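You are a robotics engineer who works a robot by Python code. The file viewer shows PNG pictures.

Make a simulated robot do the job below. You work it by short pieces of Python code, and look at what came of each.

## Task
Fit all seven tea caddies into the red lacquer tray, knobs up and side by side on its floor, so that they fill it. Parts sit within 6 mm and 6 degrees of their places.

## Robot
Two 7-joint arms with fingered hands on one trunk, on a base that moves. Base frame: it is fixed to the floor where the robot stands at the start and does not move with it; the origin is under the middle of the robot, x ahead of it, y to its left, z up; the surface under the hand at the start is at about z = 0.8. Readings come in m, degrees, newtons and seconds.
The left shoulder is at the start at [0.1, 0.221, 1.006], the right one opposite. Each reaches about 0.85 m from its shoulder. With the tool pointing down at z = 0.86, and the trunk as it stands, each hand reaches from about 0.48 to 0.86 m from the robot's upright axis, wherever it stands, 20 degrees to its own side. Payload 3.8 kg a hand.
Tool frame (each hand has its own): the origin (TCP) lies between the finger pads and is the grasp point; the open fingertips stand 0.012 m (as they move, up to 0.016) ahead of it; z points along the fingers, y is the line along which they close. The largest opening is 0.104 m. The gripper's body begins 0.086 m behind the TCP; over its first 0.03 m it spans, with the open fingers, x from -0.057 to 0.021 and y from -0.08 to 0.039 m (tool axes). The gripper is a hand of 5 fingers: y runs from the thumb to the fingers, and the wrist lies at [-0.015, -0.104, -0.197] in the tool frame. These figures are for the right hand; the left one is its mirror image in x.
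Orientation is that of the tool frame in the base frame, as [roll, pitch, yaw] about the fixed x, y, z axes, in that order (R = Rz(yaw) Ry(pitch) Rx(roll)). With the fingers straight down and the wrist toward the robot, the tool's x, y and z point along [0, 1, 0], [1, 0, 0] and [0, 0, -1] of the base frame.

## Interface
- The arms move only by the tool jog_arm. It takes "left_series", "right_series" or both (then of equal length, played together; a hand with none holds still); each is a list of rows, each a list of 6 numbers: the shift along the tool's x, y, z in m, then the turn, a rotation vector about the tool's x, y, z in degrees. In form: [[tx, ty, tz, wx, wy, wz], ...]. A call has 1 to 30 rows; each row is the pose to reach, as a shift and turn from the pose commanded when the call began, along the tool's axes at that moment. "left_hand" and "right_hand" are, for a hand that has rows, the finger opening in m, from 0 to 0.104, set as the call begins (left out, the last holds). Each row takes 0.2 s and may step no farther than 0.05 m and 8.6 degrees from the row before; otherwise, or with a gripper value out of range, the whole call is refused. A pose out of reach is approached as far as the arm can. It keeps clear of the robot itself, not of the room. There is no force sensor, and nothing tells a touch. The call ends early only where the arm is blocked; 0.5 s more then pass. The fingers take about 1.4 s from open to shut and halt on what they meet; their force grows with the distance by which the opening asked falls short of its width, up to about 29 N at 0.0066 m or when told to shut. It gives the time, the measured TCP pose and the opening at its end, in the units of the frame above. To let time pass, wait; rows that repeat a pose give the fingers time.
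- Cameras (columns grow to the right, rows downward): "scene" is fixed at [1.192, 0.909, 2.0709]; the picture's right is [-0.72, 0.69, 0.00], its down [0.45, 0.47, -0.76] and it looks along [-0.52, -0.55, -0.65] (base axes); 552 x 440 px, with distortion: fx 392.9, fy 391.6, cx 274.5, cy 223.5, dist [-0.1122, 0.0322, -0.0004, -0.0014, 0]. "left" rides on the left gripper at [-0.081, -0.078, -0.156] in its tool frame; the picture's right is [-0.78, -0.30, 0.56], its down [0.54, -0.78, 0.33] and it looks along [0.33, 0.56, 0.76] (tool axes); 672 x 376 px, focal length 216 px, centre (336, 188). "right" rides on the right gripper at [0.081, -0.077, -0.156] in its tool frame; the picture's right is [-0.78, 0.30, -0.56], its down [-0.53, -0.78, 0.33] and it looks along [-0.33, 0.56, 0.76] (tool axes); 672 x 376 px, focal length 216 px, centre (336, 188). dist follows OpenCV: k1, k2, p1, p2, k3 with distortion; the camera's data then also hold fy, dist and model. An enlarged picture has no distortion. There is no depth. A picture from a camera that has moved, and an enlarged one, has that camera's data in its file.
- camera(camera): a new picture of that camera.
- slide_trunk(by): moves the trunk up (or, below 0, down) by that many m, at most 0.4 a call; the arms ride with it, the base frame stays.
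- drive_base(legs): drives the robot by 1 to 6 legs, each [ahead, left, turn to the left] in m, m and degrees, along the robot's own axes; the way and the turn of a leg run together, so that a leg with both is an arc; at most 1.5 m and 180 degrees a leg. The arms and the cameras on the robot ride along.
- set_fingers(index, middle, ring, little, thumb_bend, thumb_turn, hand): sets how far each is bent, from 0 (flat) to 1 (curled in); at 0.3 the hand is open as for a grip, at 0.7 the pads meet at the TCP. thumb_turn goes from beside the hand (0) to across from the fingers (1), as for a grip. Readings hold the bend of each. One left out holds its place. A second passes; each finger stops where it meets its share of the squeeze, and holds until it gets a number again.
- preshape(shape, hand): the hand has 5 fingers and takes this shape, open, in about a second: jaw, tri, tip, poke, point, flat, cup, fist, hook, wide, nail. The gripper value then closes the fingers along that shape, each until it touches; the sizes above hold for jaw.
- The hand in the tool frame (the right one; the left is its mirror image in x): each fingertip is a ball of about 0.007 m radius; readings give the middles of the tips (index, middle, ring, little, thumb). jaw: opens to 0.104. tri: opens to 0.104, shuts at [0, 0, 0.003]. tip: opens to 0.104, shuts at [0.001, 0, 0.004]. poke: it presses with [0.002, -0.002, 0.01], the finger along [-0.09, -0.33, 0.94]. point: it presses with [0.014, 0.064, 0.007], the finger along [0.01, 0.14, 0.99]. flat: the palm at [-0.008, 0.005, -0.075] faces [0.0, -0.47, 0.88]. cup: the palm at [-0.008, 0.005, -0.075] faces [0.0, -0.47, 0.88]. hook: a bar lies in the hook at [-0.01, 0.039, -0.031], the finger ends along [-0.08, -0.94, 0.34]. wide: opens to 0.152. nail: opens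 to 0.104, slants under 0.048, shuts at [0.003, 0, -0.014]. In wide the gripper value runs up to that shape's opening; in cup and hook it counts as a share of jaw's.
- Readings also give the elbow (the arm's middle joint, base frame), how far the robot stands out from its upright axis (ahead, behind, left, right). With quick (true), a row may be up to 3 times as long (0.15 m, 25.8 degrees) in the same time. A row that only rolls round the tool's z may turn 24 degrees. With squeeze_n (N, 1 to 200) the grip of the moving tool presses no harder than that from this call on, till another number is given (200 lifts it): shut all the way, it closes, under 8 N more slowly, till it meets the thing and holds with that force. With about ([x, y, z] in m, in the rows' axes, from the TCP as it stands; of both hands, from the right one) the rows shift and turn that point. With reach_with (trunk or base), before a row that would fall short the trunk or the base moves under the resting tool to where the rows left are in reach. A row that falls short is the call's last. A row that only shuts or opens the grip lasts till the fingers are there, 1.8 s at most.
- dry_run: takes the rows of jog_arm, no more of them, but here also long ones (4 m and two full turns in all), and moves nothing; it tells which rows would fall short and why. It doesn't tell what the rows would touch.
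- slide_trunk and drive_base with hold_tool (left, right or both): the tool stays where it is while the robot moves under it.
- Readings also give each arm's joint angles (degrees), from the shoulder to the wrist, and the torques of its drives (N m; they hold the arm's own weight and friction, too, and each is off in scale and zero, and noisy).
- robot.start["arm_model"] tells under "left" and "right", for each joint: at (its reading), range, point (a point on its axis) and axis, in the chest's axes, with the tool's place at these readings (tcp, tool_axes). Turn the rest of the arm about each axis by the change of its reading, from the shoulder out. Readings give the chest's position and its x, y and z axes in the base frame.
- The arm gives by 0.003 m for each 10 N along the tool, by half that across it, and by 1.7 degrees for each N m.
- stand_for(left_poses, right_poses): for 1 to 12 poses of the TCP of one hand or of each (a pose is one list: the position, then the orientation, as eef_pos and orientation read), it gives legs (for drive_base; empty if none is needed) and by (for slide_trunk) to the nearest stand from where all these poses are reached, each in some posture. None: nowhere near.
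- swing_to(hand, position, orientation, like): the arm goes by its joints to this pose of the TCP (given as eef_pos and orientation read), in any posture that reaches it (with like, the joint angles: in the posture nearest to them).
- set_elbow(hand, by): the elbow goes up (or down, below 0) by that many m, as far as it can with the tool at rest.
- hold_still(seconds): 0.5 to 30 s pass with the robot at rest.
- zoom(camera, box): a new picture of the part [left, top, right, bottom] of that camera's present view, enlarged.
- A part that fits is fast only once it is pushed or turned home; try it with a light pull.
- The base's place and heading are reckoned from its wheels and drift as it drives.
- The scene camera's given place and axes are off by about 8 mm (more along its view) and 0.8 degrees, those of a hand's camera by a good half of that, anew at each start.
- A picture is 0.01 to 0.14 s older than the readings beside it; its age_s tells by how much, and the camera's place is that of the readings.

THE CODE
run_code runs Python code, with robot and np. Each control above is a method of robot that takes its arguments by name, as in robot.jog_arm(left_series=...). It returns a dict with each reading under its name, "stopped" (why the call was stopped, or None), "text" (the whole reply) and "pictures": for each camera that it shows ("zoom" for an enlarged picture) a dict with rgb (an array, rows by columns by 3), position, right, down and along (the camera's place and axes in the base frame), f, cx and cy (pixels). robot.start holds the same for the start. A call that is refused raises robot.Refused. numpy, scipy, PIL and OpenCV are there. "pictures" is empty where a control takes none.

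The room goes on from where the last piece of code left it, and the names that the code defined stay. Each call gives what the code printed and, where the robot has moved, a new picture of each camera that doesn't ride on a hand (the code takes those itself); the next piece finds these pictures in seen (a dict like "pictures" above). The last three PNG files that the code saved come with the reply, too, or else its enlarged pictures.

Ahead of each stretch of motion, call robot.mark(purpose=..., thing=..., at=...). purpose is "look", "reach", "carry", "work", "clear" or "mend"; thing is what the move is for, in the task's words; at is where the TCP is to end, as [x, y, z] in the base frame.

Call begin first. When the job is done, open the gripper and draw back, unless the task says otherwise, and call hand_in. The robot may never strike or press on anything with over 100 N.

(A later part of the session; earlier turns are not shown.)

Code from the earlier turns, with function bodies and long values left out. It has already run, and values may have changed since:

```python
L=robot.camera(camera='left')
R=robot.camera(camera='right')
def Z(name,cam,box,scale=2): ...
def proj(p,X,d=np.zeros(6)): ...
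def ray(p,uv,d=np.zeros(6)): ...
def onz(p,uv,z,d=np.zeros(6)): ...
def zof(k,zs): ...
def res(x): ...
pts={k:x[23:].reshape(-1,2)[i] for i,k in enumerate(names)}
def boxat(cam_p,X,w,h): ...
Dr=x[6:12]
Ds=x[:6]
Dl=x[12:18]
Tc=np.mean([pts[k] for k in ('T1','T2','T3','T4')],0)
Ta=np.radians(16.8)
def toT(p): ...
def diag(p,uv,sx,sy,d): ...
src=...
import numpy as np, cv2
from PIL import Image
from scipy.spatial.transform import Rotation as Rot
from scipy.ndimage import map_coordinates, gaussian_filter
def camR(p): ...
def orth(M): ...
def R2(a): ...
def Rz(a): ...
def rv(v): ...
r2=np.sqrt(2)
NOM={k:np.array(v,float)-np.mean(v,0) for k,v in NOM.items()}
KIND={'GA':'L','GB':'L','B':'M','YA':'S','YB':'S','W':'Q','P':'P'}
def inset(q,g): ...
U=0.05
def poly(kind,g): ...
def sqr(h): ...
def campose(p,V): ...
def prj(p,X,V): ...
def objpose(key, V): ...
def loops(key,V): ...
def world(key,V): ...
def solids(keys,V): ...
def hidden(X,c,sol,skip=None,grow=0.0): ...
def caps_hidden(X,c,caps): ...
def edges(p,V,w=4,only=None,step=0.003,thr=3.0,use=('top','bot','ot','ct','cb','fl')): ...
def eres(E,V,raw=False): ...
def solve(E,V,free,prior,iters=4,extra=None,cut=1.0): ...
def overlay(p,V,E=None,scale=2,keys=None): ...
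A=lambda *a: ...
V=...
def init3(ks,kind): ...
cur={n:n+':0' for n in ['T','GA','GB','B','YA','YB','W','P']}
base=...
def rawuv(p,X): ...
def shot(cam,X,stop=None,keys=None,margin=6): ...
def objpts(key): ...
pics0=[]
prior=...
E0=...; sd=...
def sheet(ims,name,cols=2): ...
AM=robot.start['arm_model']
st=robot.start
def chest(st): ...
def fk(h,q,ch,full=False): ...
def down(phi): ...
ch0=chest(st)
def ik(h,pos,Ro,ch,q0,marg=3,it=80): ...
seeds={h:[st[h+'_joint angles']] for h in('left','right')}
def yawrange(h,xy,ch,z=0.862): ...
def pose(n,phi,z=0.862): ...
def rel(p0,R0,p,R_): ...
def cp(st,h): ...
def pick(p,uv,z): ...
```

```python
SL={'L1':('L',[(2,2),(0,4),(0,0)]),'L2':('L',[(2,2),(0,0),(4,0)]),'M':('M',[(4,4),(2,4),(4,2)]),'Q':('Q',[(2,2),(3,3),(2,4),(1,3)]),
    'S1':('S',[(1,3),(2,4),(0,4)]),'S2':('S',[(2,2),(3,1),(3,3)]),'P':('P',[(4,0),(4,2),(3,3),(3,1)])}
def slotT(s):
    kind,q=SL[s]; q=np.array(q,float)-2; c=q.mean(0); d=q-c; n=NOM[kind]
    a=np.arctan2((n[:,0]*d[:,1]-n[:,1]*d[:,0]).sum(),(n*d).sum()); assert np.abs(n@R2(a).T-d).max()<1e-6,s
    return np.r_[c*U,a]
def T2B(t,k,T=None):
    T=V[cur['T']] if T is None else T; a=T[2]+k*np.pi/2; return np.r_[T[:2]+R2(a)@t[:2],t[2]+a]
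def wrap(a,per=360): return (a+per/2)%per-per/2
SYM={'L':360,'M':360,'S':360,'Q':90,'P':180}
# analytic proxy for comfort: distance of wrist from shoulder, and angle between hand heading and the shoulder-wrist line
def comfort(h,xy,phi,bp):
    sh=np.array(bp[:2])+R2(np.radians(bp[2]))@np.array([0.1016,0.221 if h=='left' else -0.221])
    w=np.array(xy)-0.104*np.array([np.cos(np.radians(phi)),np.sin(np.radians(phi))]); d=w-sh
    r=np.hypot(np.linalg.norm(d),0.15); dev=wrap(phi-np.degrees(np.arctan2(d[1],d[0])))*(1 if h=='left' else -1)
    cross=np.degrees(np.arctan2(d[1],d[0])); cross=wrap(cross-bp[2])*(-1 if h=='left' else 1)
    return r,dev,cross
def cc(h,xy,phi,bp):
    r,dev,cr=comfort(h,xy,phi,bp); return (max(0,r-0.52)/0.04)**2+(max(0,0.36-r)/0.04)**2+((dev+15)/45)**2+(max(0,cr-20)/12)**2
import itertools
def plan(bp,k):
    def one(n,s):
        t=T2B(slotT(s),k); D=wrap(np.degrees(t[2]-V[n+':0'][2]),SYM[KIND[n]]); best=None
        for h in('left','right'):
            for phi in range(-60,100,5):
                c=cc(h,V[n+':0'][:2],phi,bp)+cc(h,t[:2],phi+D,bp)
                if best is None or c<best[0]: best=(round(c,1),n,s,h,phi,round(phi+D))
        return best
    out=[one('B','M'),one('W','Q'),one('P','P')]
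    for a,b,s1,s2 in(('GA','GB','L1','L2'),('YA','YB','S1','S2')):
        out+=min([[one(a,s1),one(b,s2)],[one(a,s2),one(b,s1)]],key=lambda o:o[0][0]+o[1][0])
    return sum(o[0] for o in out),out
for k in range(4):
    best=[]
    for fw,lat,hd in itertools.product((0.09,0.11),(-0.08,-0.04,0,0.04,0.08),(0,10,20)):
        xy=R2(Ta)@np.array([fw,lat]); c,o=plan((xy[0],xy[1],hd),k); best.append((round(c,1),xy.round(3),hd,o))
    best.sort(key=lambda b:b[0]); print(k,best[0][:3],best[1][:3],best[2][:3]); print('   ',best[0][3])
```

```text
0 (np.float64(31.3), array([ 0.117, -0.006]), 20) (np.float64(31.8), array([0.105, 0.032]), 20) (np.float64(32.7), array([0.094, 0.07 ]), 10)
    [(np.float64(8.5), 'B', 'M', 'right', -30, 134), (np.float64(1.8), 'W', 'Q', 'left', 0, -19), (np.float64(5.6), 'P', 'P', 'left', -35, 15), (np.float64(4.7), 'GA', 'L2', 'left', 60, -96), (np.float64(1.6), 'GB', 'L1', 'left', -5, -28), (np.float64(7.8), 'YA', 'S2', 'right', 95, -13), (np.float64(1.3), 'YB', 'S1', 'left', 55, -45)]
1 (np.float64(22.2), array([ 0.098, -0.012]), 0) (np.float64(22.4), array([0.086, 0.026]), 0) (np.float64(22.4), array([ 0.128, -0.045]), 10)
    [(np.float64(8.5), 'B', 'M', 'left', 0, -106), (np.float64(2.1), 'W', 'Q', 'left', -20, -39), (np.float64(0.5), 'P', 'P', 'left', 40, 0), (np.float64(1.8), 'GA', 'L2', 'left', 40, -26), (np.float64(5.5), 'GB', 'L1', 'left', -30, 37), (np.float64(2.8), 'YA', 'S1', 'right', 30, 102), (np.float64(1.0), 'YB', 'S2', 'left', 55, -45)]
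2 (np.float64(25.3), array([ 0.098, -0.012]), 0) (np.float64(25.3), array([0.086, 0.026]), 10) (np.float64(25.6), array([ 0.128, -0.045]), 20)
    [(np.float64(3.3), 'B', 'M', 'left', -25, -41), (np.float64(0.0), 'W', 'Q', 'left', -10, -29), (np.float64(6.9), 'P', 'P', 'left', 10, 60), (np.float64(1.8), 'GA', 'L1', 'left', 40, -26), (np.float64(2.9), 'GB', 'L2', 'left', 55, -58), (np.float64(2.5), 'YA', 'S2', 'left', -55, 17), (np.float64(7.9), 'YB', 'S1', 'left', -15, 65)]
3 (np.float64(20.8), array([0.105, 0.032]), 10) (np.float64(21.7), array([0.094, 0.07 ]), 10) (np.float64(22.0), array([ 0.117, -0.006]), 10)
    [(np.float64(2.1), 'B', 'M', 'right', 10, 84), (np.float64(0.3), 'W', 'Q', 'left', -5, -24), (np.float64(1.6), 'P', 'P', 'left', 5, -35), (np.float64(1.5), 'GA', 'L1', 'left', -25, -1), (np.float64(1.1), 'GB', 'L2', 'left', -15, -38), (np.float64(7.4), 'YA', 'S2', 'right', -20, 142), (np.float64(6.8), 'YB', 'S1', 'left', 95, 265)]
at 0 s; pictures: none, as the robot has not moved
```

```python
def dry(h,wps,bp,st_=None):
    st_=st_ or st; p0,R0=cp(st_,h); Rb=Rz(np.radians(bp[2])); rows=[]
    for p,phi in wps:
        rows.append(rel(p0,R0,Rb.T@(np.array(p)-[bp[0],bp[1],0]),Rb.T@down(phi)))
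    try: t=robot.dry_run(**{h+'_series':rows})['text']
    except robot.Refused as e: t='REFUSED '+str(e)
    return t.split('\n')[0][:330]
def seq(n,s,k,phi):
    t=T2B(slotT(s),k); D=wrap(np.degrees(t[2]-V[n+':0'][2]),SYM[KIND[n]]); a=V[n+':0'][:2]
    return [(np.r_[a,.93],phi),(np.r_[a,.862],phi),(np.r_[a,.95],phi),(np.r_[t[:2],.95],phi+D),(np.r_[t[:2],.869],phi+D),(np.r_[t[:2],.94],phi+D)],D
bp=(0.105,0.02,10)
for k,h,n,s,phis in [(3,'left','GA','L1',(-20,0,20)),(3,'left','GB','L2',(0,20)),(3,'left','P','P',(10,30)),(3,'left','YB','S2',(-30,-15,0)),(3,'left','W','Q',(0,)),(3,'left','YA','S1',(0,20)),(3,'right','YA','S1',(80,95,110)),(3,'right','B','M',(0,15,30)),
                     (1,'left','GB','L1',(-30,-15)),(1,'left','B','M',(0,15)),(1,'right','YA','S2',(30,50))]:
    for phi in phis:
        w,D=seq(n,s,k,phi); print(k,h,n,s,phi,round(phi+D),dry(h,w,bp))
```

```text
3 left GA L1 -20 4 every row is in reach
3 left GA L1 0 24 left hand would fall short: row 5, 6 (row 5: the arm would meet the other arm; short by 0.073 m and 0.0 degrees; the last pose is in reach with the trunk moved by -0.05 m; with reach_with the robot looks for a place from which the rows are in reach)
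3 left GA L1 20 44 left hand would fall short: row 4, 5, 6 (row 4: the arm would meet the other arm; short by 0.029 m and 3.0 degrees; the last pose is in reach with the trunk moved by 0.05 m; with reach_with the robot looks for a place from which the rows are in reach)
3 left GB L2 0 -23 every row is in reach
3 left GB L2 20 -3 every row is in reach
3 left P P 10 -30 left hand would fall short: row 4, 5, 6 (row 4: the arm would meet the other arm; short by 0.083 m and 7.0 degrees; the last pose is in reach with the trunk moved by 0.05 m; with reach_with the robot looks for a place from which the rows are in reach)
3 left P P 30 -10 left hand would fall short: row 4, 5, 6 (row 4: the arm would meet the other arm; short by 0.096 m and 8.0 degrees; another posture of the arm reaches the last pose; with reach_with the robot looks for a place from which the rows are in reach)
3 left YB S2 -30 50 left hand would fall short: row 4, 5, 6 (row 4: the arm would meet the other arm; short by 0.121 m and 20.0 degrees; the last pose is in reach with the trunk moved by 0.05 m; with reach_with the robot looks for a place from which the rows are in reach)
3 left YB S2 -15 65 left hand would fall short: row 4, 5, 6 (row 4: the arm would meet the other arm; short by 0.145 m and 23.0 degrees; another posture of the arm reaches the last pose; with reach_with the robot looks for a place from which the rows are in reach)
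3 left YB S2 0 80 left hand would fall short: row 4, 5, 6 (row 4: the arm would meet the other arm; short by 0.167 m and 27.0 degrees; another posture of the arm reaches the last pose; with reach_with the robot looks for a place from which the rows are in reach)
3 left W Q 0 -19 every row is in reach
3 left YA S1 0 -108 left hand would fall short: row 1, 2, 3, 4, 5, 6 (row 1: the arm would meet the other arm; short by 0.165 m and 2.0 degrees; another posture of the arm reaches the last pose; with reach_with the robot looks for a place from which the rows are in reach)
3 left YA S1 20 -88 left hand would fall short: row 1, 2, 3, 4, 5, 6 (row 1: joint 2 at its end (1 is at the shoulder); short by 0.158 m and 2.0 degrees; another posture of the arm reaches the last pose; with reach_with the robot looks for a place from which the rows are in reach)
3 right YA S1 80 -28 right hand would fall short: row 1, 2, 3, 4 (row 1: joint 7 at its end (1 is at the shoulder); short by 0.055 m and 15.0 degrees; another posture of the arm reaches the last pose; with reach_with the robot looks for a place from which the rows are in reach)
3 right YA S1 95 -13 right hand would fall short: row 1, 2, 3, 4 (row 1: joint 7 at its end (1 is at the shoulder); short by 0.082 m and 28.0 degrees; another posture of the arm reaches the last pose; with reach_with the robot looks for a place from which the rows are in reach)
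3 right YA S1 110 2 right hand would fall short: row 1, 2, 3, 4 (row 1: joint 7 at its end (1 is at the shoulder); short by 0.104 m and 40.0 degrees; another posture of the arm reaches the last pose; with reach_with the robot looks for a place from which the rows are in reach)
3 right B M 0 74 right hand would fall short: row 4, 5, 6 (row 4: joint 7 at its end (1 is at the shoulder); short by 0.036 m and 15.0 degrees; another posture of the arm reaches the last pose; with reach_with the robot looks for a place from which the rows are in reach)
3 right B M 15 89 right hand would fall short: row 4, 5, 6 (row 4: joint 7 at its end (1 is at the shoulder); short by 0.089 m and 38.0 degrees; another posture of the arm reaches the last pose; with reach_with the robot looks for a place from which the rows are in reach)
3 right B M 30 104 right hand would fall short: row 4, 5, 6 (row 4: joint 7 at its end (1 is at the shoulder); short by 0.143 m and 61.0 degrees; another posture of the arm reaches the last pose; with reach_with the robot looks for a place from which the rows are in reach)
1 left GB L1 -30 37 left hand would fall short: row 4, 5, 6 (row 4: the arm would meet the other arm; short by 0.138 m and 23.0 degrees; the last pose is in reach with the trunk moved by 0.05 m; with reach_with the robot looks for a place from which the rows are in reach)
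1 left GB L1 -15 52 left hand would fall short: row 4, 5, 6 (row 4: the arm would meet the other arm; short by 0.16 m and 27.0 degrees; another posture of the arm reaches the last pose; with reach_with the robot looks for a place from which the rows are in reach)
1 left B M 0 -106 left hand would fall short: row 1, 2, 3, 4 (row 1: the arm would meet the other arm; short by 0.25 m and 3.0 degrees; another posture of the arm reaches the last pose; with reach_with the robot looks for a place from which the rows are in reach)
1 left B M 15 -91 left hand would fall short: row 1, 2, 3, 4 (row 1: the arm would meet the other arm; short by 0.28 m and 2.0 degrees; another posture of the arm reaches the last pose; with reach_with the robot looks for a place from which the rows are in reach)
1 right YA S2 30 12 every row is in reach
1 right YA S2 50 32 every row is in reach
at 0 s; pictures: scene
```

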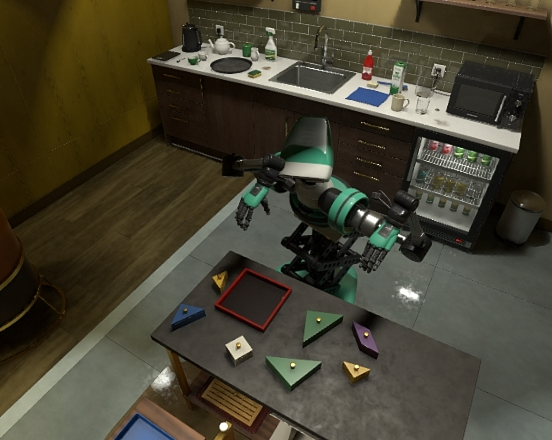

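```python
import re
def dry2(h,wps,bp,park,st_=None):
    st_=st_ or st; Rb=Rz(np.radians(bp[2])); o='right' if h=='left' else 'left'; ser={}
    def rr(hh,p,phi): return rel(*cp(st_,hh),Rb.T@(np.array(p)-[bp[0],bp[1],0]),Rb.T@down(phi))
    ser[h+'_series']=[[0]*6]+[rr(h,p,phi) for p,phi in wps]
    ser[o+'_series']=[rr(o,*park) if park else [0]*6]*(len(wps)+1)
    try: t=robot.dry_run(**ser)['text']
    except robot.Refused as e: t='REFUSED '+str(e)
    return t.split('\n')[0]
def short(t):
    if t.startswith('every'): return 'ok'
    m=re.search(r'\(row (\d+): (.*?)[;(].*?short by ([\d.]+) m and ([\d.]+)',t); return (m.group(1)+':'+m.group(2)[:14]+' '+m.group(3)+'/'+m.group(4)) if m else t[:80]
parkR=((0.60,-0.15,1.03),10)
import time; t0=time.time()
for nm,xy in [('GA',V['GA:0'][:2]),('GB',V['GB:0'][:2]),('P',V['P:0'][:2]),('YB',V['YB:0'][:2]),('W',V['W:0'][:2]),('T',V['T:0'][:2])]:
    out=[]
    for sgn in(-1,1):
        w=[(np.r_[xy,.95],10),(np.r_[xy,.865],10)]+[(np.r_[xy,.865],10+sgn*a) for a in range(10,150,10)]
        t=dry2('left',w,bp,parkR); m=re.search(r'\(row (\d+)',t)
        out.append((10+sgn*(int(m.group(1))-4)*10 if m else 'all',short(t)))
    print('left',nm,out)
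for nm,xy in [('B',V['B:0'][:2]),('YA',V['YA:0'][:2]),('T',V['T:0'][:2])]:
    out=[]
    for sgn in(-1,1):
        w=[(np.r_[xy,.95],10),(np.r_[xy,.865],10)]+[(np.r_[xy,.865],10+sgn*a) for a in range(10,150,10)]
        t=dry2('right',w,bp,None); m=re.search(r'\(row (\d+)',t)
        out.append((10+sgn*(int(m.group(1))-4)*10 if m else 'all',short(t)))
    print('right',nm,out)
print(time.time()-t0)
```

```text
left GA [('all', 'ok'), ('all', 'ok')]
left GB [(-70, '12:joint 1, 2 at  0.003/7.0'), (100, '13:joint 1, 2 at  0.002/5.0')]
left P [('all', 'ok'), (100, '13:joint 1, 6 at  0.001/8.0')]
left YB [(-80, '13:joint 6 at its 0.001/10.0'), ('all', 'ok')]
left W [(30, '2:joint 2 at its 0.009/0.0'), (-10, '2:joint 2 at its 0.009/0.0')]
left T [(-120, '17:joint 1, 2 at  0.003/10.0'), (30, '6:joint 2 at its 0.002/12.0')]
right B [(-60, '11:the arm is str 0.002/7.0'), (40, '7:joint 7 at its 0.0/10.0')]
right YA [('all', 'ok'), (60, '9:joint 7 at its 0.001/10.0')]
right T [('all', 'ok'), (70, '10:joint 7 at its 0.0/3.0')]
13.143813371658325
at 0 s; pictures: scene
```

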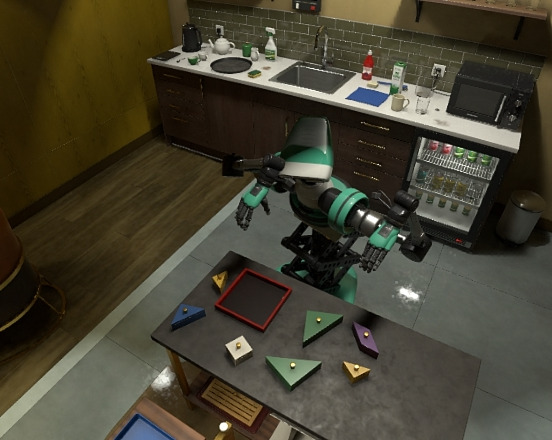

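```python
LAY={1:[('left','GB','L1'),('left','GA','L2'),('left','P','P'),('right','YA','S2'),('left','YB','S1'),('left','W','Q'),('right','B','M')],
     2:[('left','GA','L1'),('left','GB','L2'),('left','P','P'),('right','YA','S2'),('left','YB','S1'),('left','W','Q'),('right','B','M')],
     3:[('left','GA','L1'),('left','GB','L2'),('left','P','P'),('left','YB','S2'),('right','YA','S1'),('left','W','Q'),('right','B','M')]}
t0=time.time()
for bp in [(0.12,-0.04,5)]:
  for k in (1,2,3):
    for h,n,s in LAY[k]:
        D=seq(n,s,k,0)[1]; mid=(-10 if h=='left' else 5)-D/2; out=''
        for dphi in(-30,-15,0,15,30):
            phi=round(mid+dphi); r_=short(dry2(h,seq(n,s,k,phi)[0],bp,parkR if h=='left' else None)); out+=f' | {phi}>{round(phi+D)} {r_[:12]}'
        print(k,h,n,out)
print(time.time()-t0)
```

```text
1 left GB  | -73>-6 2:the arm is | -58>9 ok | -43>24 ok | -28>39 ok | -13>54 5:joint 2, 6
1 left GA  | -7>-73 ok | 8>-58 ok | 23>-43 ok | 38>-28 ok | 53>-13 ok
1 left P  | -20>-60 ok | -5>-45 ok | 10>-30 ok | 25>-15 ok | 40>0 ok
1 right YA  | -16>-34 ok | -1>-19 ok | 14>-4 ok | 29>11 ok | 44>26 ok
1 left YB  | -35>-45 ok | -20>-30 ok | -5>-15 ok | 10>0 ok | 25>15 ok
1 left W  | -31>-50 ok | -16>-35 ok | -1>-20 ok | 14>-5 ok | 29>10 ok
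1 right B  | 28>-78 5:joint 2, 6 | 43>-63 2:joint 7 at | 58>-48 2:joint 7 at | 73>-33 2:joint 7 at | 88>-18 2:joint 7 at
2 left GA  | -7>-73 ok | 8>-58 ok | 23>-43 ok | 38>-28 ok | 53>-13 ok
2 left GB  | 17>-96 ok | 32>-81 ok | 47>-66 ok | 62>-51 ok | 77>-36 ok
2 left P  | -65>-15 6:joint 4 at | -50>0 6:joint 4 at | -35>15 6:joint 4 at | -20>30 5:joint 4 at | -5>45 ok
2 right YA  | -61>11 ok | -46>26 ok | -31>41 ok | -16>56 ok | -1>71 ok
2 left YB  | -80>0 2:joint 6 at | -65>15 2:joint 6 at | -50>30 4:the arm is | -35>45 5:joint 2 at | -20>60 5:joint 2 at
2 left W  | -31>-50 ok | -16>-35 ok | -1>-20 ok | 14>-5 ok | 29>10 ok
2 right B  | -17>-33 ok | -2>-18 ok | 13>-3 ok | 28>12 ok | 43>27 2:joint 7 at
3 left GA  | -52>-28 ok | -37>-13 ok | -22>2 ok | -7>17 ok | 8>32 ok
3 left GB  | -28>-51 ok | -13>-36 ok | 2>-21 ok | 17>-6 6:joint 4 at | 32>9 6:joint 4 at
3 left P  | -20>-60 ok | -5>-45 ok | 10>-30 ok | 25>-15 ok | 40>0 ok
3 left YB  | -80>0 2:joint 6 at | -65>15 2:joint 6 at | -50>30 4:the arm is | -35>45 ok | -20>60 ok
3 right YA  | 29>-79 5:joint 2, 6 | 44>-64 5:joint 2 at | 59>-49 5:joint 2 at | 74>-34 2:joint 7 at | 89>-19 2:joint 7 at
3 left W  | -31>-50 ok | -16>-35 ok | -1>-20 ok | 14>-5 ok | 29>10 ok
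3 right B  | -62>12 2:joint 2 at | -47>27 2:joint 2 at | -32>42 ok | -17>57 ok | -2>72 5:joint 7 at
46.94874405860901
at 0 s; pictures: scene
```

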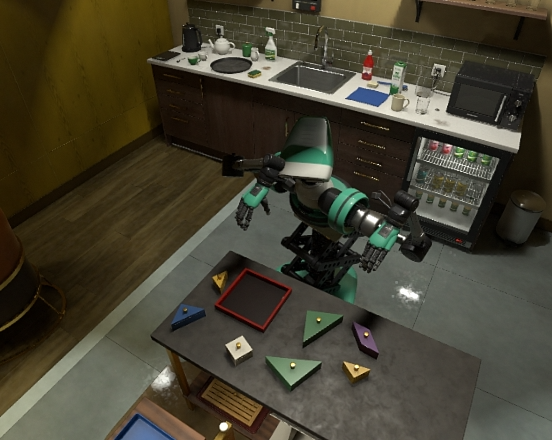

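```python
t0=time.time()
TEST=[('left','GB','L1',(-55,-40,-25)),('left','GA','L2',(10,30)),('left','P','P',(0,20)),('right','YA','S2',(10,30)),('left','YB','S1',(-35,-20,0)),('right','YA','S1',(-35,-15)),('left','YB','S2',(30,50)),('left','W','Q',(-25,-5)),('left','B','M',(-20,0,20))]
parkR=((0.62,-0.22,1.03),10)
for bp in [(0.13,-0.06,0),(0.14,-0.09,0),(0.13,-0.06,-7)]:
    print(bp)
    for h,n,s,phis in TEST:
        D=seq(n,s,1,0)[1]; out=''
        for phi in phis:
            r_=short(dry2(h,seq(n,s,1,phi)[0],bp,parkR if h=='left' else None)); out+=f' | {phi}>{round(phi+D)} {r_[:28]}'
        print(' ',h,n,s,out)
print(time.time()-t0)
```

```text
(0.13, -0.06, 0)
  left GB L1  | -55>12 ok | -40>27 ok | -25>42 ok
  left GA L2  | 10>-56 ok | 30>-36 ok
  left P P  | 0>-40 ok | 20>-20 ok
  right YA S2  | 10>-8 ok | 30>12 ok
  left YB S1  | -35>-45 ok | -20>-30 6:joint 4 at its 0.052/0.0 | 0>-10 6:joint 4 at its 0.078/0.0
  right YA S1  | -35>37 ok | -15>57 ok
  left YB S2  | 30>-70 ok | 50>-50 ok
  left W Q  | -25>-44 ok | -5>-24 6:joint 4 at its 0.021/0.0
  left B M  | -20>-126 2:joint 2 at its 0.014/1.0 | 0>-106 2:joint 2 at its 0.028/0.0 | 20>-86 2:joint 2 at its 0.054/2.0
(0.14, -0.09, 0)
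  left GB L1  | -55>12 4:the arm is str 0.012/0.0 | -40>27 ok | -25>42 ok
  left GA L2  | 10>-56 ok | 30>-36 ok
  left P P  | 0>-40 ok | 20>-20 ok
  right YA S2  | 10>-8 5:joint 2 at its 0.023/2.0 | 30>12 ok
  left YB S1  | -35>-45 2:the arm is str 0.011/1.0 | -20>-30 6:joint 4 at its 0.072/0.0 | 0>-10 5:joint 4 at its 0.075/1.0
  right YA S1  | -35>37 ok | -15>57 ok
  left YB S2  | 30>-70 ok | 50>-50 ok
  left W Q  | -25>-44 ok | -5>-24 6:joint 4 at its 0.031/0.0
  left B M  | -20>-126 ok | 0>-106 ok | 20>-86 2:joint 2 at its 0.024/1.0
(0.13, -0.06, -7)
  left GB L1  | -55>12 ok | -40>27 ok | -25>42 ok
  left GA L2  | 10>-56 ok | 30>-36 ok
  left P P  | 0>-40 ok | 20>-20 ok
  right YA S2  | 10>-8 5:joint 2 at its 0.037/3.0 | 30>12 ok
  left YB S1  | -35>-45 6:joint 4 at its 0.066/0.0 | -20>-30 5:joint 4 at its 0.058/1.0 | 0>-10 5:joint 4 at its 0.125/2.0
  right YA S1  | -35>37 ok | -15>57 ok
  left YB S2  | 30>-70 ok | 50>-50 ok
  left W Q  | -25>-44 ok | -5>-24 6:joint 4 at its 0.072/0.0
  left B M  | -20>-126 ok | 0>-106 ok | 20>-86 ok
29.095914602279663
at 0 s; pictures: scene
```

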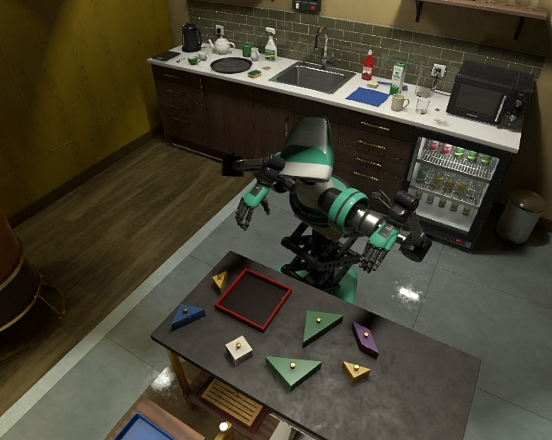

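```python
bp=(0.135,-0.08,-3)
def chb(bp): 
    Rb=Rz(np.radians(bp[2])); return (Rb@ch0[0]+[bp[0],bp[1],0],Rb@ch0[1])
def track(h,q,wps,ch,n=25):
    p0,R0=fk(h,q,ch); out=[]
    for p,phi in wps:
        R1=down(phi); w=Rot.from_matrix(R0.T@R1).as_rotvec()
        for s in np.linspace(0,1,n)[1:]:
            q,e=ik(h,p0+(p-p0)*s,R0@rv(w*s),ch,q,marg=0.0,it=15)
        p0,R0=np.array(p),R1; out.append((q.round(0),fk(h,q,ch,True)[2][3].round(3),round(e,3)))
    return out
np.seterr(all='ignore')
for n,s,phi in (('GB','L1',-35),('B','M',-10)):
    for o in track('left',st['left_joint angles'],seq(n,s,1,phi)[0],chb(bp)): print(n,o)
def swivel(h,q,pos,Ro,ch,steps=40,sg=1):
    out=[]
    for i in range(steps):
        q,e=ik(h,pos,Ro,ch,q,marg=0,it=20)
        if e>1e-3: break
        p,Rr,Ps,Ax=fk(h,q,ch,True); out.append((q.copy(),Ps[3].copy()))
        J=np.r_[np.cross(Ax,p-Ps).T,Ax.T]; nv=np.linalg.svd(J)[2][-1]
        if i==0: nv*=sg*np.sign(sum(np.cross(Ax[j],Ps[3]-Ps[j])[2]*nv[j] for j in range(3)))
        elif nv@last<0: nv=-nv
        last=nv; q=q+nv*8
    return out
q=track('left',st['left_joint angles'],seq('GB','L1',1,-35)[0][:1],chb(bp))[0][0]
for o in swivel('left',q,np.r_[V['GB:0'][:2],.93],down(-35),chb(bp))[::3]: print(o[0].round(0),o[1])
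```

```text
GB (array([-54., 102.,  92.,  54., 112., -85., -53.]), array([0.35 , 0.408, 1.035]), np.float64(0.0))
GB (array([-62.,  99.,  88.,  59., 117., -76., -56.]), array([0.335, 0.415, 1.018]), np.float64(0.0))
GB (array([-52., 104.,  93.,  52., 111., -88., -53.]), array([0.356, 0.405, 1.041]), np.float64(0.0))
GB (array([ -48.,  122.,   94.,  130.,   78., -109.,  100.]), array([0.425, 0.357, 1.08 ]), np.float64(0.0))
GB (array([ -56.,  120.,   86.,  135.,   67., -103.,  105.]), array([0.425, 0.364, 1.051]), np.float64(0.0))
GB (array([ -49.,  122.,   93.,  131.,   77., -108.,  100.]), array([0.424, 0.358, 1.077]), np.float64(0.0))
B (array([-60., 140.,  93.,  81.,  76., -71.,  36.]), array([0.495, 0.285, 1.056]), np.float64(0.0))
B (array([-66., 139.,  90.,  84.,  71., -65.,  40.]), array([0.494, 0.293, 1.031]), np.float64(0.0))
B (array([-58., 141.,  94.,  79.,  77., -73.,  35.]), array([0.496, 0.281, 1.064]), np.float64(0.0))
B (array([ -66.,   93.,  109.,  114.,  139., -104.,  -72.]), array([0.303, 0.423, 1.02 ]), np.float64(0.0))
B (array([-66.,  88.,  95., 119., 132., -95., -81.]), array([0.282, 0.426, 1.011]), np.float64(0.0))
B (array([ -60.,   92.,  101.,  115.,  138., -103.,  -74.]), array([0.3  , 0.423, 1.02 ]), np.float64(0.0))
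[-54. 102.  92.  54. 112. -85. -53.] [0.3499 0.4085 1.0345]
[-41. 103.  73.  54. 118. -83. -54.] [0.3464 0.4083 1.0464]
[-28. 104.  54.  54. 125. -80. -56.] [0.3435 0.407  1.0602]
[-17. 107.  36.  54. 133. -77. -58.] [0.3417 0.4035 1.0778]
[ -9. 113.  18.  54. 145. -74. -62.] [0.3426 0.3961 1.1006]
[ -6. 120.   2.  54. 160. -71. -68.] [0.3487 0.383  1.1262]
[ -6. 121.  -1.  54. 164. -70. -70.] [0.351  0.3792 1.1319]
[ -6. 121.  -1.  54. 164. -70. -70.] [0.351  0.3792 1.1319]
[ -6. 121.  -1.  54. 164. -70. -70.] [0.351  0.3792 1.1319]
[ -6. 121.  -1.  54. 164. -70. -70.] [0.351  0.3792 1.1319]
[ -6. 121.  -1.  54. 164. -70. -70.] [0.351  0.3792 1.1319]
[ -6. 121.  -1.  54. 164. -70. -70.] [0.351  0.3792 1.1319]
[ -6. 121.  -1.  54. 164. -70. -70.] [0.351  0.3792 1.1319]
[ -6. 121.  -1.  54. 164. -70. -70.] [0.351  0.3792 1.1319]
at 0 s; pictures: none, as the robot has not moved
```

```python
robot.mark(purpose='reach',thing='large green tea caddy',at=[0.709,0.479,0.865])
st=robot.drive_base(legs=[[0.135,-0.08,-3]])
print(st['text'])
```

```text
clock: 1.9
left_eef_pos: [0.484, 0.3705, 1.0971]
left_orientation: [180.0, 0.2, 86.8]
left_gripper_width: 0.1038
left_shape: jaw
left_bend: [0.3, 0.3, 0.3, 0.3, 0.3, 0.97]
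left_fingertips: [[-0.0061, 0.058, 0.0027], [0.0114, 0.0585, 0.0041], [0.0275, 0.0603, -0.0004], [0.0425, 0.0571, -0.0191], [0.0003, -0.0593, 0.0021]]
left_joint angles: [-35.6, 79.8, 117.9, 108.7, 99.4, -115.2, 10.6]
left_joint torques: [1.93, 7.19, 3.75, -0.04, -0.04, 0.89, -0.02]
left_elbow: [0.2334, 0.4227, 1.0035]
right_eef_pos: [0.6284, -0.0459, 1.1103]
right_orientation: [179.9, 0.2, 86.9]
right_gripper_width: 0.1039
right_shape: jaw
right_bend: [0.3, 0.3, 0.3, 0.3, 0.3, 0.97]
right_fingertips: [[0.0061, 0.0572, 0.003], [-0.0117, 0.0599, 0.005], [-0.0291, 0.059, -0.0002], [-0.0428, 0.0564, -0.0188], [-0.0001, -0.0587, 0.0018]]
right_joint angles: [133.9, 7.9, -65.2, 85.3, -104.3, 111.6, -107.9]
right_joint torques: [11.25, 1.66, 5.08, -1.97, -0.81, -0.23, -0.09]
right_elbow: [0.4809, -0.339, 1.143]
trunk travel left (down, up): [-0.104, 0.352]
robot x, y, heading: [0.1308, -0.0881, -2.9]
stands out: [0.567, 0.37, 0.572, 0.359]
chest position: [0.1957, -0.0871, 1.0186]
chest axes: [[0.9471, -0.0531, -0.3165], [0.0556, 0.9985, -0.0011], [0.316, -0.0165, 0.9486]]
at 2 s; pictures: scene
```

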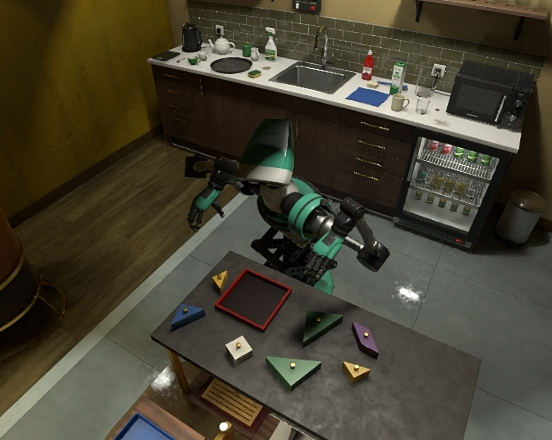

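```python
src2=r'''
def campose(p,V):
    R0=p.get('_R')
    if R0 is None: R0=p['_R']=orth(camR(p))
    d=V['D'+p['cam'][0]]
    if p.get('stop') in V: d=d+V[p['stop']]
    c,Rr=np.array(p['position'])+R0@d[:3], R0@rv(d[3:])
    if p.get('odo'): o=V[p['odo']]; Q=rv([0,0,o[2]]); c=Q@c+[o[0],o[1],0]; Rr=Q@Rr
    return c,Rr
def handcaps(st,h):
    p,Rr=cp(st,h); T=np.array(st[h+'_fingertips']); sx=1 if h=='right' else -1; out=[]
    def chain(ps,rs):
        for a,b,ra,rb in zip(ps[:-1],ps[1:],rs[:-1],rs[1:]):
            for s in np.linspace(0,1,6): out.append((p+Rr@(np.array(a)*(1-s)+np.array(b)*s),ra*(1-s)+rb*s))
    for t in T[:4]: chain([t,[t[0],max(t[1]*0.55+0.03,0.036),-0.03],[t[0],0.03,-0.08]],[0.009,0.016,0.018])
    t=T[4]; chain([t,[t[0],t[1]*0.55-0.025,-0.035],[0,-0.04,-0.10]],[0.009,0.016,0.026])
    chain([[-0.017*sx,0.01,-0.085],[-0.015*sx,-0.104,-0.197]],[0.045,0.05])
    return out
'''
open('vis2.py','w').write(src2); exec(src2)
for p in pics0:
    if p['cam']!='scene': p['odo']='odo'
V['odo']=np.zeros(3); prior['odo']=(np.zeros(3),[.006,.006,np.radians(.5)])
nstop=0; STOP={}
def newstop(h,st):
    global nstop
    nstop+=1; k=f'stop{nstop}{h[0]}'; V[k]=np.zeros(6); prior[k]=(np.zeros(6),[.0005]*3+[np.radians(.12)]*3)
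    b=robot.camera(camera=h)['pictures'][h]; base[h]=dict(b,cam=h,stop=k); STOP[k]=(h,st); return k
def allcaps(st): return handcaps(st,'left')+handcaps(st,'right')
def look(h,st,names,k=None):
    k=k or (newstop(h,st) if h!='scene' else None); out=[]
    for n in names:
        p=shot(h,objpts(cur[n]),stop=k)
        if p is not None: p['main']=cur[n]; p['caps']=allcaps(st); out.append(p)
    return out
pics1=look('left',st,['T','GA','GB','W','B','YA'])+look('right',st,['T','B','YA','W'])
for w in (22,10,4,3):
    E1=sum([edges(p,V,w,only=[p['main']],use=('top','ot') if w>5 else ('top','bot','ot','cb','fl')) for p in pics1],[])
    if w>5:
        pr=dict(prior)
        for k in ('stop1l','stop2r'): pr[k]=(np.zeros(6),[.01]*3+[.02]*3)
        sd,med=solve(E1,V,['stop1l','stop2r'],pr,cut=w/4)
    else: sd,med=solve(E0+E1,V,V.keys(),prior)
    print(w,med,len(E1))
for k in V: print(k,V[k],sd[k])
sheet([overlay(p,V,E1,1) for p in pics1[:6]],'o1.png',2)
sheet([overlay(p,V,E1,1) for p in pics1[6:]],'o2.png',2)
sheet([base['left']['rgb'],base['right']['rgb']],'o3.png',2)
```

```text
22 0.4571334093428046 34
10 0.3685126047214484 34
4 0.1858453962647518 47
3 0.14161208758937516 51
Ds [-0.0037  0.002   0.0032 -0.0148 -0.0053 -0.002 ] [0.0033 0.0023 0.007  0.0008 0.0022 0.002 ]
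Dr [-0.0011 -0.0043  0.0019 -0.0038 -0.004  -0.0077] [0.0021 0.0021 0.0021 0.0017 0.0011 0.0022]
Dl [ 0.002   0.0026 -0.0046  0.0052  0.004   0.0042] [0.0021 0.0022 0.002  0.0017 0.0012 0.0022]
ztop [0.8475] [0.0032]
H [0.0449] [0.0003]
zrim [0.8318] [0.0033]
fl [0.007] [0.0005]
ho [0.1107] [0.0006]
hc [0.1023] [0.05]
hi [0.1006] [0.0006]
cd [0.0033] [0.0005]
gL [0.0004] [0.0002]
gM [0.0004] [0.0002]
gS [0.0004] [0.0001]
gQ [0.0003] [0.0002]
gP [0.0005] [0.0002]
T:0 [0.5982 0.1543 0.2899] [0.0021 0.0021 0.003 ]
GA:0 [0.5132 0.4161 0.6503] [0.0021 0.0023 0.0031]
GB:0 [0.7091 0.4781 3.055 ] [0.0023 0.0025 0.0032]
B:0 [0.8423 0.0451 0.5756] [0.0027 0.0024 0.0033]
YA:0 [0.6465 0.0008 1.3917] [0.0023 0.0024 0.0036]
YB:0 [0.5622 0.6301 2.8234] [0.0023 0.003  0.0049]
W:0 [ 0.7906  0.2957 -0.1709] [0.0025 0.0021 0.0035]
P:0 [0.438  0.5754 0.9929] [0.0023 0.0028 0.0034]
odo [-0.0003 -0.0007 -0.0008] [0.001  0.0011 0.0013]
stop1l [ 0.0002  0.0001 -0.0002 -0.0018  0.0009  0.0002] [0.0004 0.0004 0.0004 0.001  0.0008 0.0011]
stop2r [-0.0002 -0.0002  0.0002 -0.0018 -0.0014  0.0017] [0.0004 0.0004 0.0004 0.0012 0.001  0.0011]
at 2 s; pictures: o1.png, o2.png, o3.png
```

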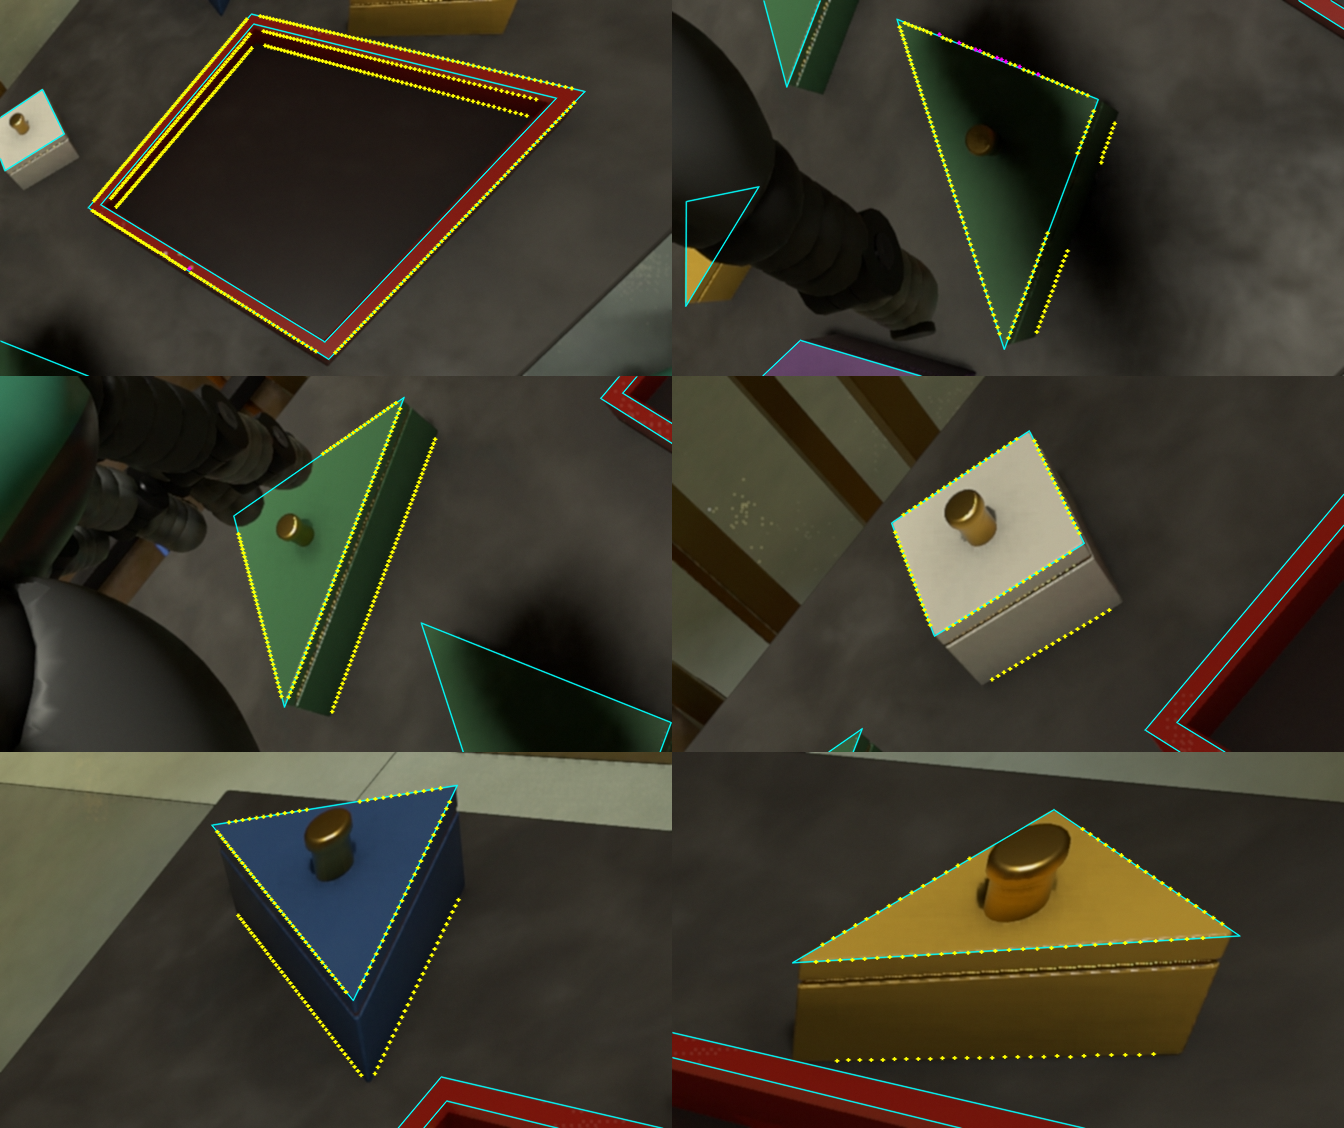

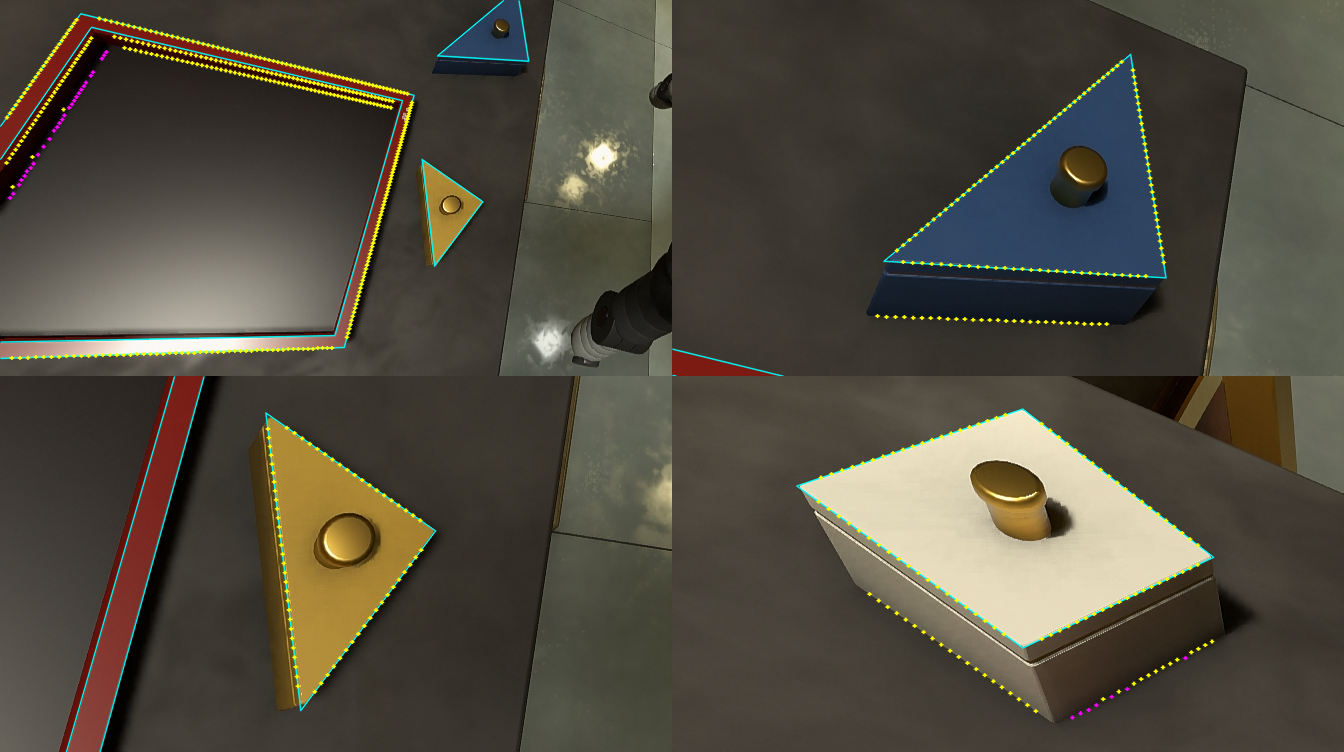

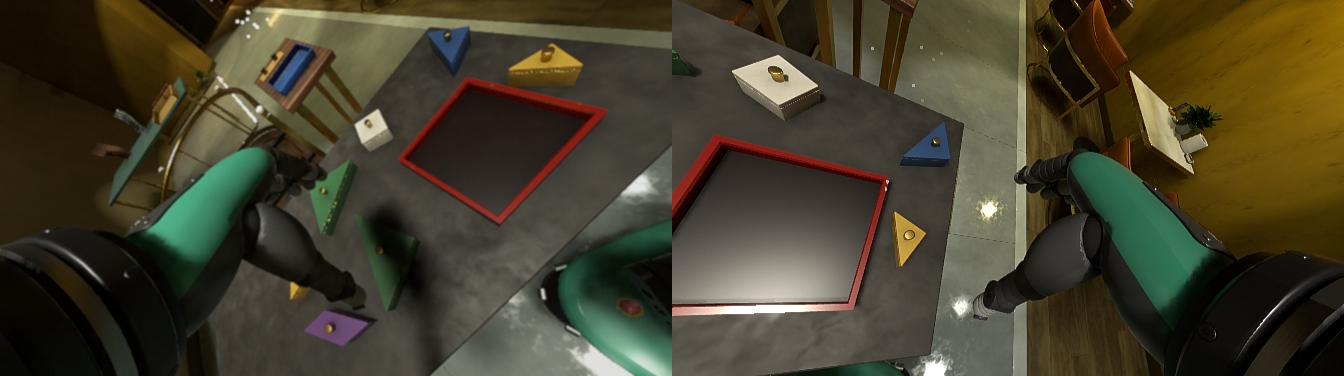

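```python
K=1
cmd={h:cp(st,h) for h in('left','right')}
def dense(h,wps,rad=0.03):
    ps=[cmd[h][0]]+[np.array(w[0],float) for w in wps]; Rs=[cmd[h][1]]+[w[1] if isinstance(w[1],np.ndarray) else down(w[1]) for w in wps]
    def at(u):
        i=min(int(u),len(ps)-2); s=u-i; return ps[i]*(1-s)+ps[i+1]*s, i, s
    seg=[np.linalg.norm(ps[i+1]-ps[i]) for i in range(len(ps)-1)]; out=[]
    for u in np.linspace(0,len(ps)-1,200*(len(ps)-1)+1):
        p,i,s=at(u); j=int(round(u))
        if 0<j<len(ps)-1:
            a=min(0.5,rad/max(seg[j-1],1e-6)); b=min(0.5,rad/max(seg[j],1e-6))
            if -a<=u-j<=b:
                t=0.5*(1+(u-j)/(a if u<j else b)); p=(1-t)**2*at(j-a)[0]+2*t*(1-t)*ps[j]+t*t*at(j+b)[0]
        out.append((p,Rs[i]@rv(Rot.from_matrix(Rs[i].T@Rs[i+1]).as_rotvec()*s)))
    return out
def timed(D,v,w,n=None,nmin=2):
    c=[0]
    for (p,Ra),(q,Rb) in zip(D[:-1],D[1:]): c.append(c[-1]+max(np.linalg.norm(q-p)/v,np.degrees(np.linalg.norm(cv2.Rodrigues(Ra.T@Rb)[0]))/w,1e-9))
    c=np.array(c); n=n or int(min(30,max(nmin,np.ceil(c[-1]+(2 if c[-1]>3 else 0.7)))))
    sp=np.minimum(1,np.minimum(np.arange(n)+1,n-np.arange(n))/3.0); s=np.cumsum(sp)/sp.sum()*c[-1]
    return [D[min(len(D)-1,np.searchsorted(c,x-1e-9))] for x in s[:-1]]+[D[-1]]
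def rows_for(paths,v=0.04,w=7.5,rad=0.03,nmin=2):
    Ds={h:dense(h,wp,rad) for h,wp in paths.items()}; n=max(len(timed(D,v,w,nmin=nmin)) for D in Ds.values())
    T={h:timed(D,v,w,n) for h,D in Ds.items()}
    return {h+'_series':[[float(x) for x in rel(*cmd[h],p,Rr)] for p,Rr in T[h]] for h in T},T
def report(r,hs):
    for h in hs:
        p,Rr=cp(r,h); print(h,'pos',p,'err mm',((p-cmd[h][0])*1000).round(1),'rot err',np.degrees(Rot.from_matrix(Rr@cmd[h][1].T).as_rotvec()).round(2),'w',r[h+'_gripper_width'],'elbow',r[h+'_elbow'],'q',r[h+'_joint angles'])
    print('clock',r['clock'],'stopped',r['stopped'],'chest',r['chest position'])
    if 'short' in r['text'] or r['stopped']: print(r['text'][:600])
def go(paths,v=0.04,w=7.5,rad=0.03,nmin=2,pre=0,**kw):
    global st
    ser,T=rows_for(paths,v,w,rad,nmin)
    if pre: ser={k:[[0.]*6]*pre+s for k,s in ser.items()}
    t=robot.dry_run(**ser)['text']
    if not t.startswith('every'): print('NOT RUN',t[:700]); return None
    st=robot.jog_arm(**ser,**kw)
    for h in T: cmd[h]=T[h][-1]
    report(st,T.keys()); return st
def test(paths):
    n=max(len(w) for w in paths.values()); ser={}
    for h,wp in paths.items():
        wp=list(wp)+[wp[-1]]*(n-len(wp)); ser[h+'_series']=[rel(*cmd[h],np.array(p),r_ if isinstance(r_,np.ndarray) else down(r_)) for p,r_ in wp]
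    return robot.dry_run(**ser)['text'].split('\n')[0][:300]
parkR=(np.array([0.62,-0.21,1.02]),28)
for phi in(-45,-35,-25):
    w=seq('GB','L1',1,phi)[0]+seq('GA','L2',1,25)[0]+seq('P','P',1,10)[0]+seq('YB','S2',1,35)[0]
    print(phi,test({'left':w,'right':[parkR]}))
print(test({'left':seq('W','Q',1,-30)[0]+seq('B','M',1,-10)[0],'right':[((0.62,-0.3,1.02),20)]}))
print(test({'right':[parkR]+seq('YA','S1',1,-25)[0]}))
```

```text
Traceback (most recent call last):
  File "code19", line 49, in <module>
    print(phi,test({'left':w,'right':[parkR]}))
              ~~~~^^^^^^^^^^^^^^^^^^^^^^^^^^^^
  File "code19", line 45, in test
    return robot.dry_run(**ser)['text'].split('\n')[0][:300]
           ~~~~~~~~~~~~~^^^^^^^
Refused: row 22 goes too far
at 2 s; pictures: scene
```

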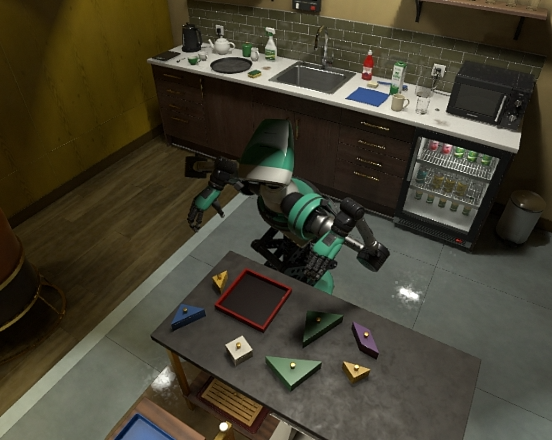

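```python
for phi in(-45,-35,-25):
    w=seq('GB','L1',1,phi)[0]+seq('GA','L2',1,25)[0]+seq('P','P',1,10)[0]
    print(phi,test({'left':w,'right':[parkR]}))
print(test({'left':seq('P','P',1,10)[0]+seq('YB','S2',1,35)[0],'right':[parkR]}))
print(test({'left':seq('W','Q',1,-30)[0]+seq('B','M',1,-10)[0],'right':[((0.62,-0.3,1.02),20)]}))
print(test({'right':[parkR]+seq('YA','S1',1,-25)[0]}))
```

```text
-45 every row is in reach
-35 every row is in reach
-25 every row is in reach
every row is in reach
every row is in reach
every row is in reach
at 2 s; pictures: scene
```

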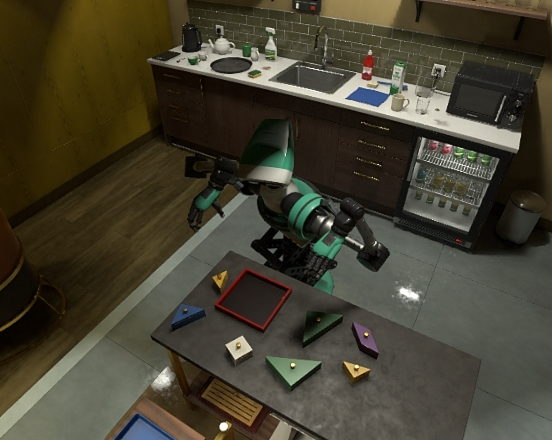

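```python
robot.mark(purpose='reach',thing='large green tea caddy',at=[0.709,0.478,0.864])
r=robot.preshape(shape='tri',hand='left'); print(r['left_fingertips'],r['left_bend'])
a=V['GB:0'][:2]
go({'left':[(np.r_[a,0.95],-33),(np.r_[a,0.897],-33)],'right':[parkR]},rad=0.05,left_hand=0.036)
print(st['left_fingertips'],st['left_bend'])
picsA=look('left',st,['GB','GA','W','T','YB'])+look('right',st,['T','B','YA','W'])
Image.fromarray(base['left']['rgb']).resize((1344,752)).save('o1.png')
Image.fromarray(base['right']['rgb']).save('o2.png')
p=shot('scene',np.r_[objpts('GB:0'),[cmd['left'][0]+[0,0,.06]]]); Image.fromarray(p['rgb']).resize((1104,886),Image.BICUBIC).save('o3.png'); psc=p
```

```text
[[-0.0078, 0.0579, 0.0028], [0.0087, 0.0583, 0.004], [0.0252, -0.0072, -0.0508], [0.0357, -0.0084, -0.055], [0.0003, -0.0593, 0.0021]] [0.31, 0.3, 0.92, 0.92, 0.3, 0.97]
left pos [0.7098 0.4788 0.8981] err mm [0.7 0.7 1.1] rot err [-0.02 -0.22  0.1 ] w 0.0352 elbow [0.3365, 0.4074, 1.0285] q [-55.1, 99.9, 85.8, 57.4, 115.1, -78.8, -52.9]
right pos [ 0.622  -0.2112  1.0194] err mm [ 2.  -1.2 -0.6] rot err [ 0.22  0.01 -0.  ] w 0.1039 elbow [0.4049, -0.5336, 1.0633] q [119.4, 51.7, -65.0, 116.3, -89.8, 86.5, -144.2]
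clock 6.2 stopped None chest [0.1935, -0.0885, 1.022]
[[-0.0094, 0.0251, 0.0046], [0.009, 0.0244, 0.0032], [0.0246, -0.0077, -0.0546], [0.0366, -0.0072, -0.0617], [0.0006, -0.0262, 0.0025]] [0.56, 0.56, 0.95, 0.96, 0.56, 1.0]
at 6 s; pictures: scene, o1.png, o2.png, o3.png
```

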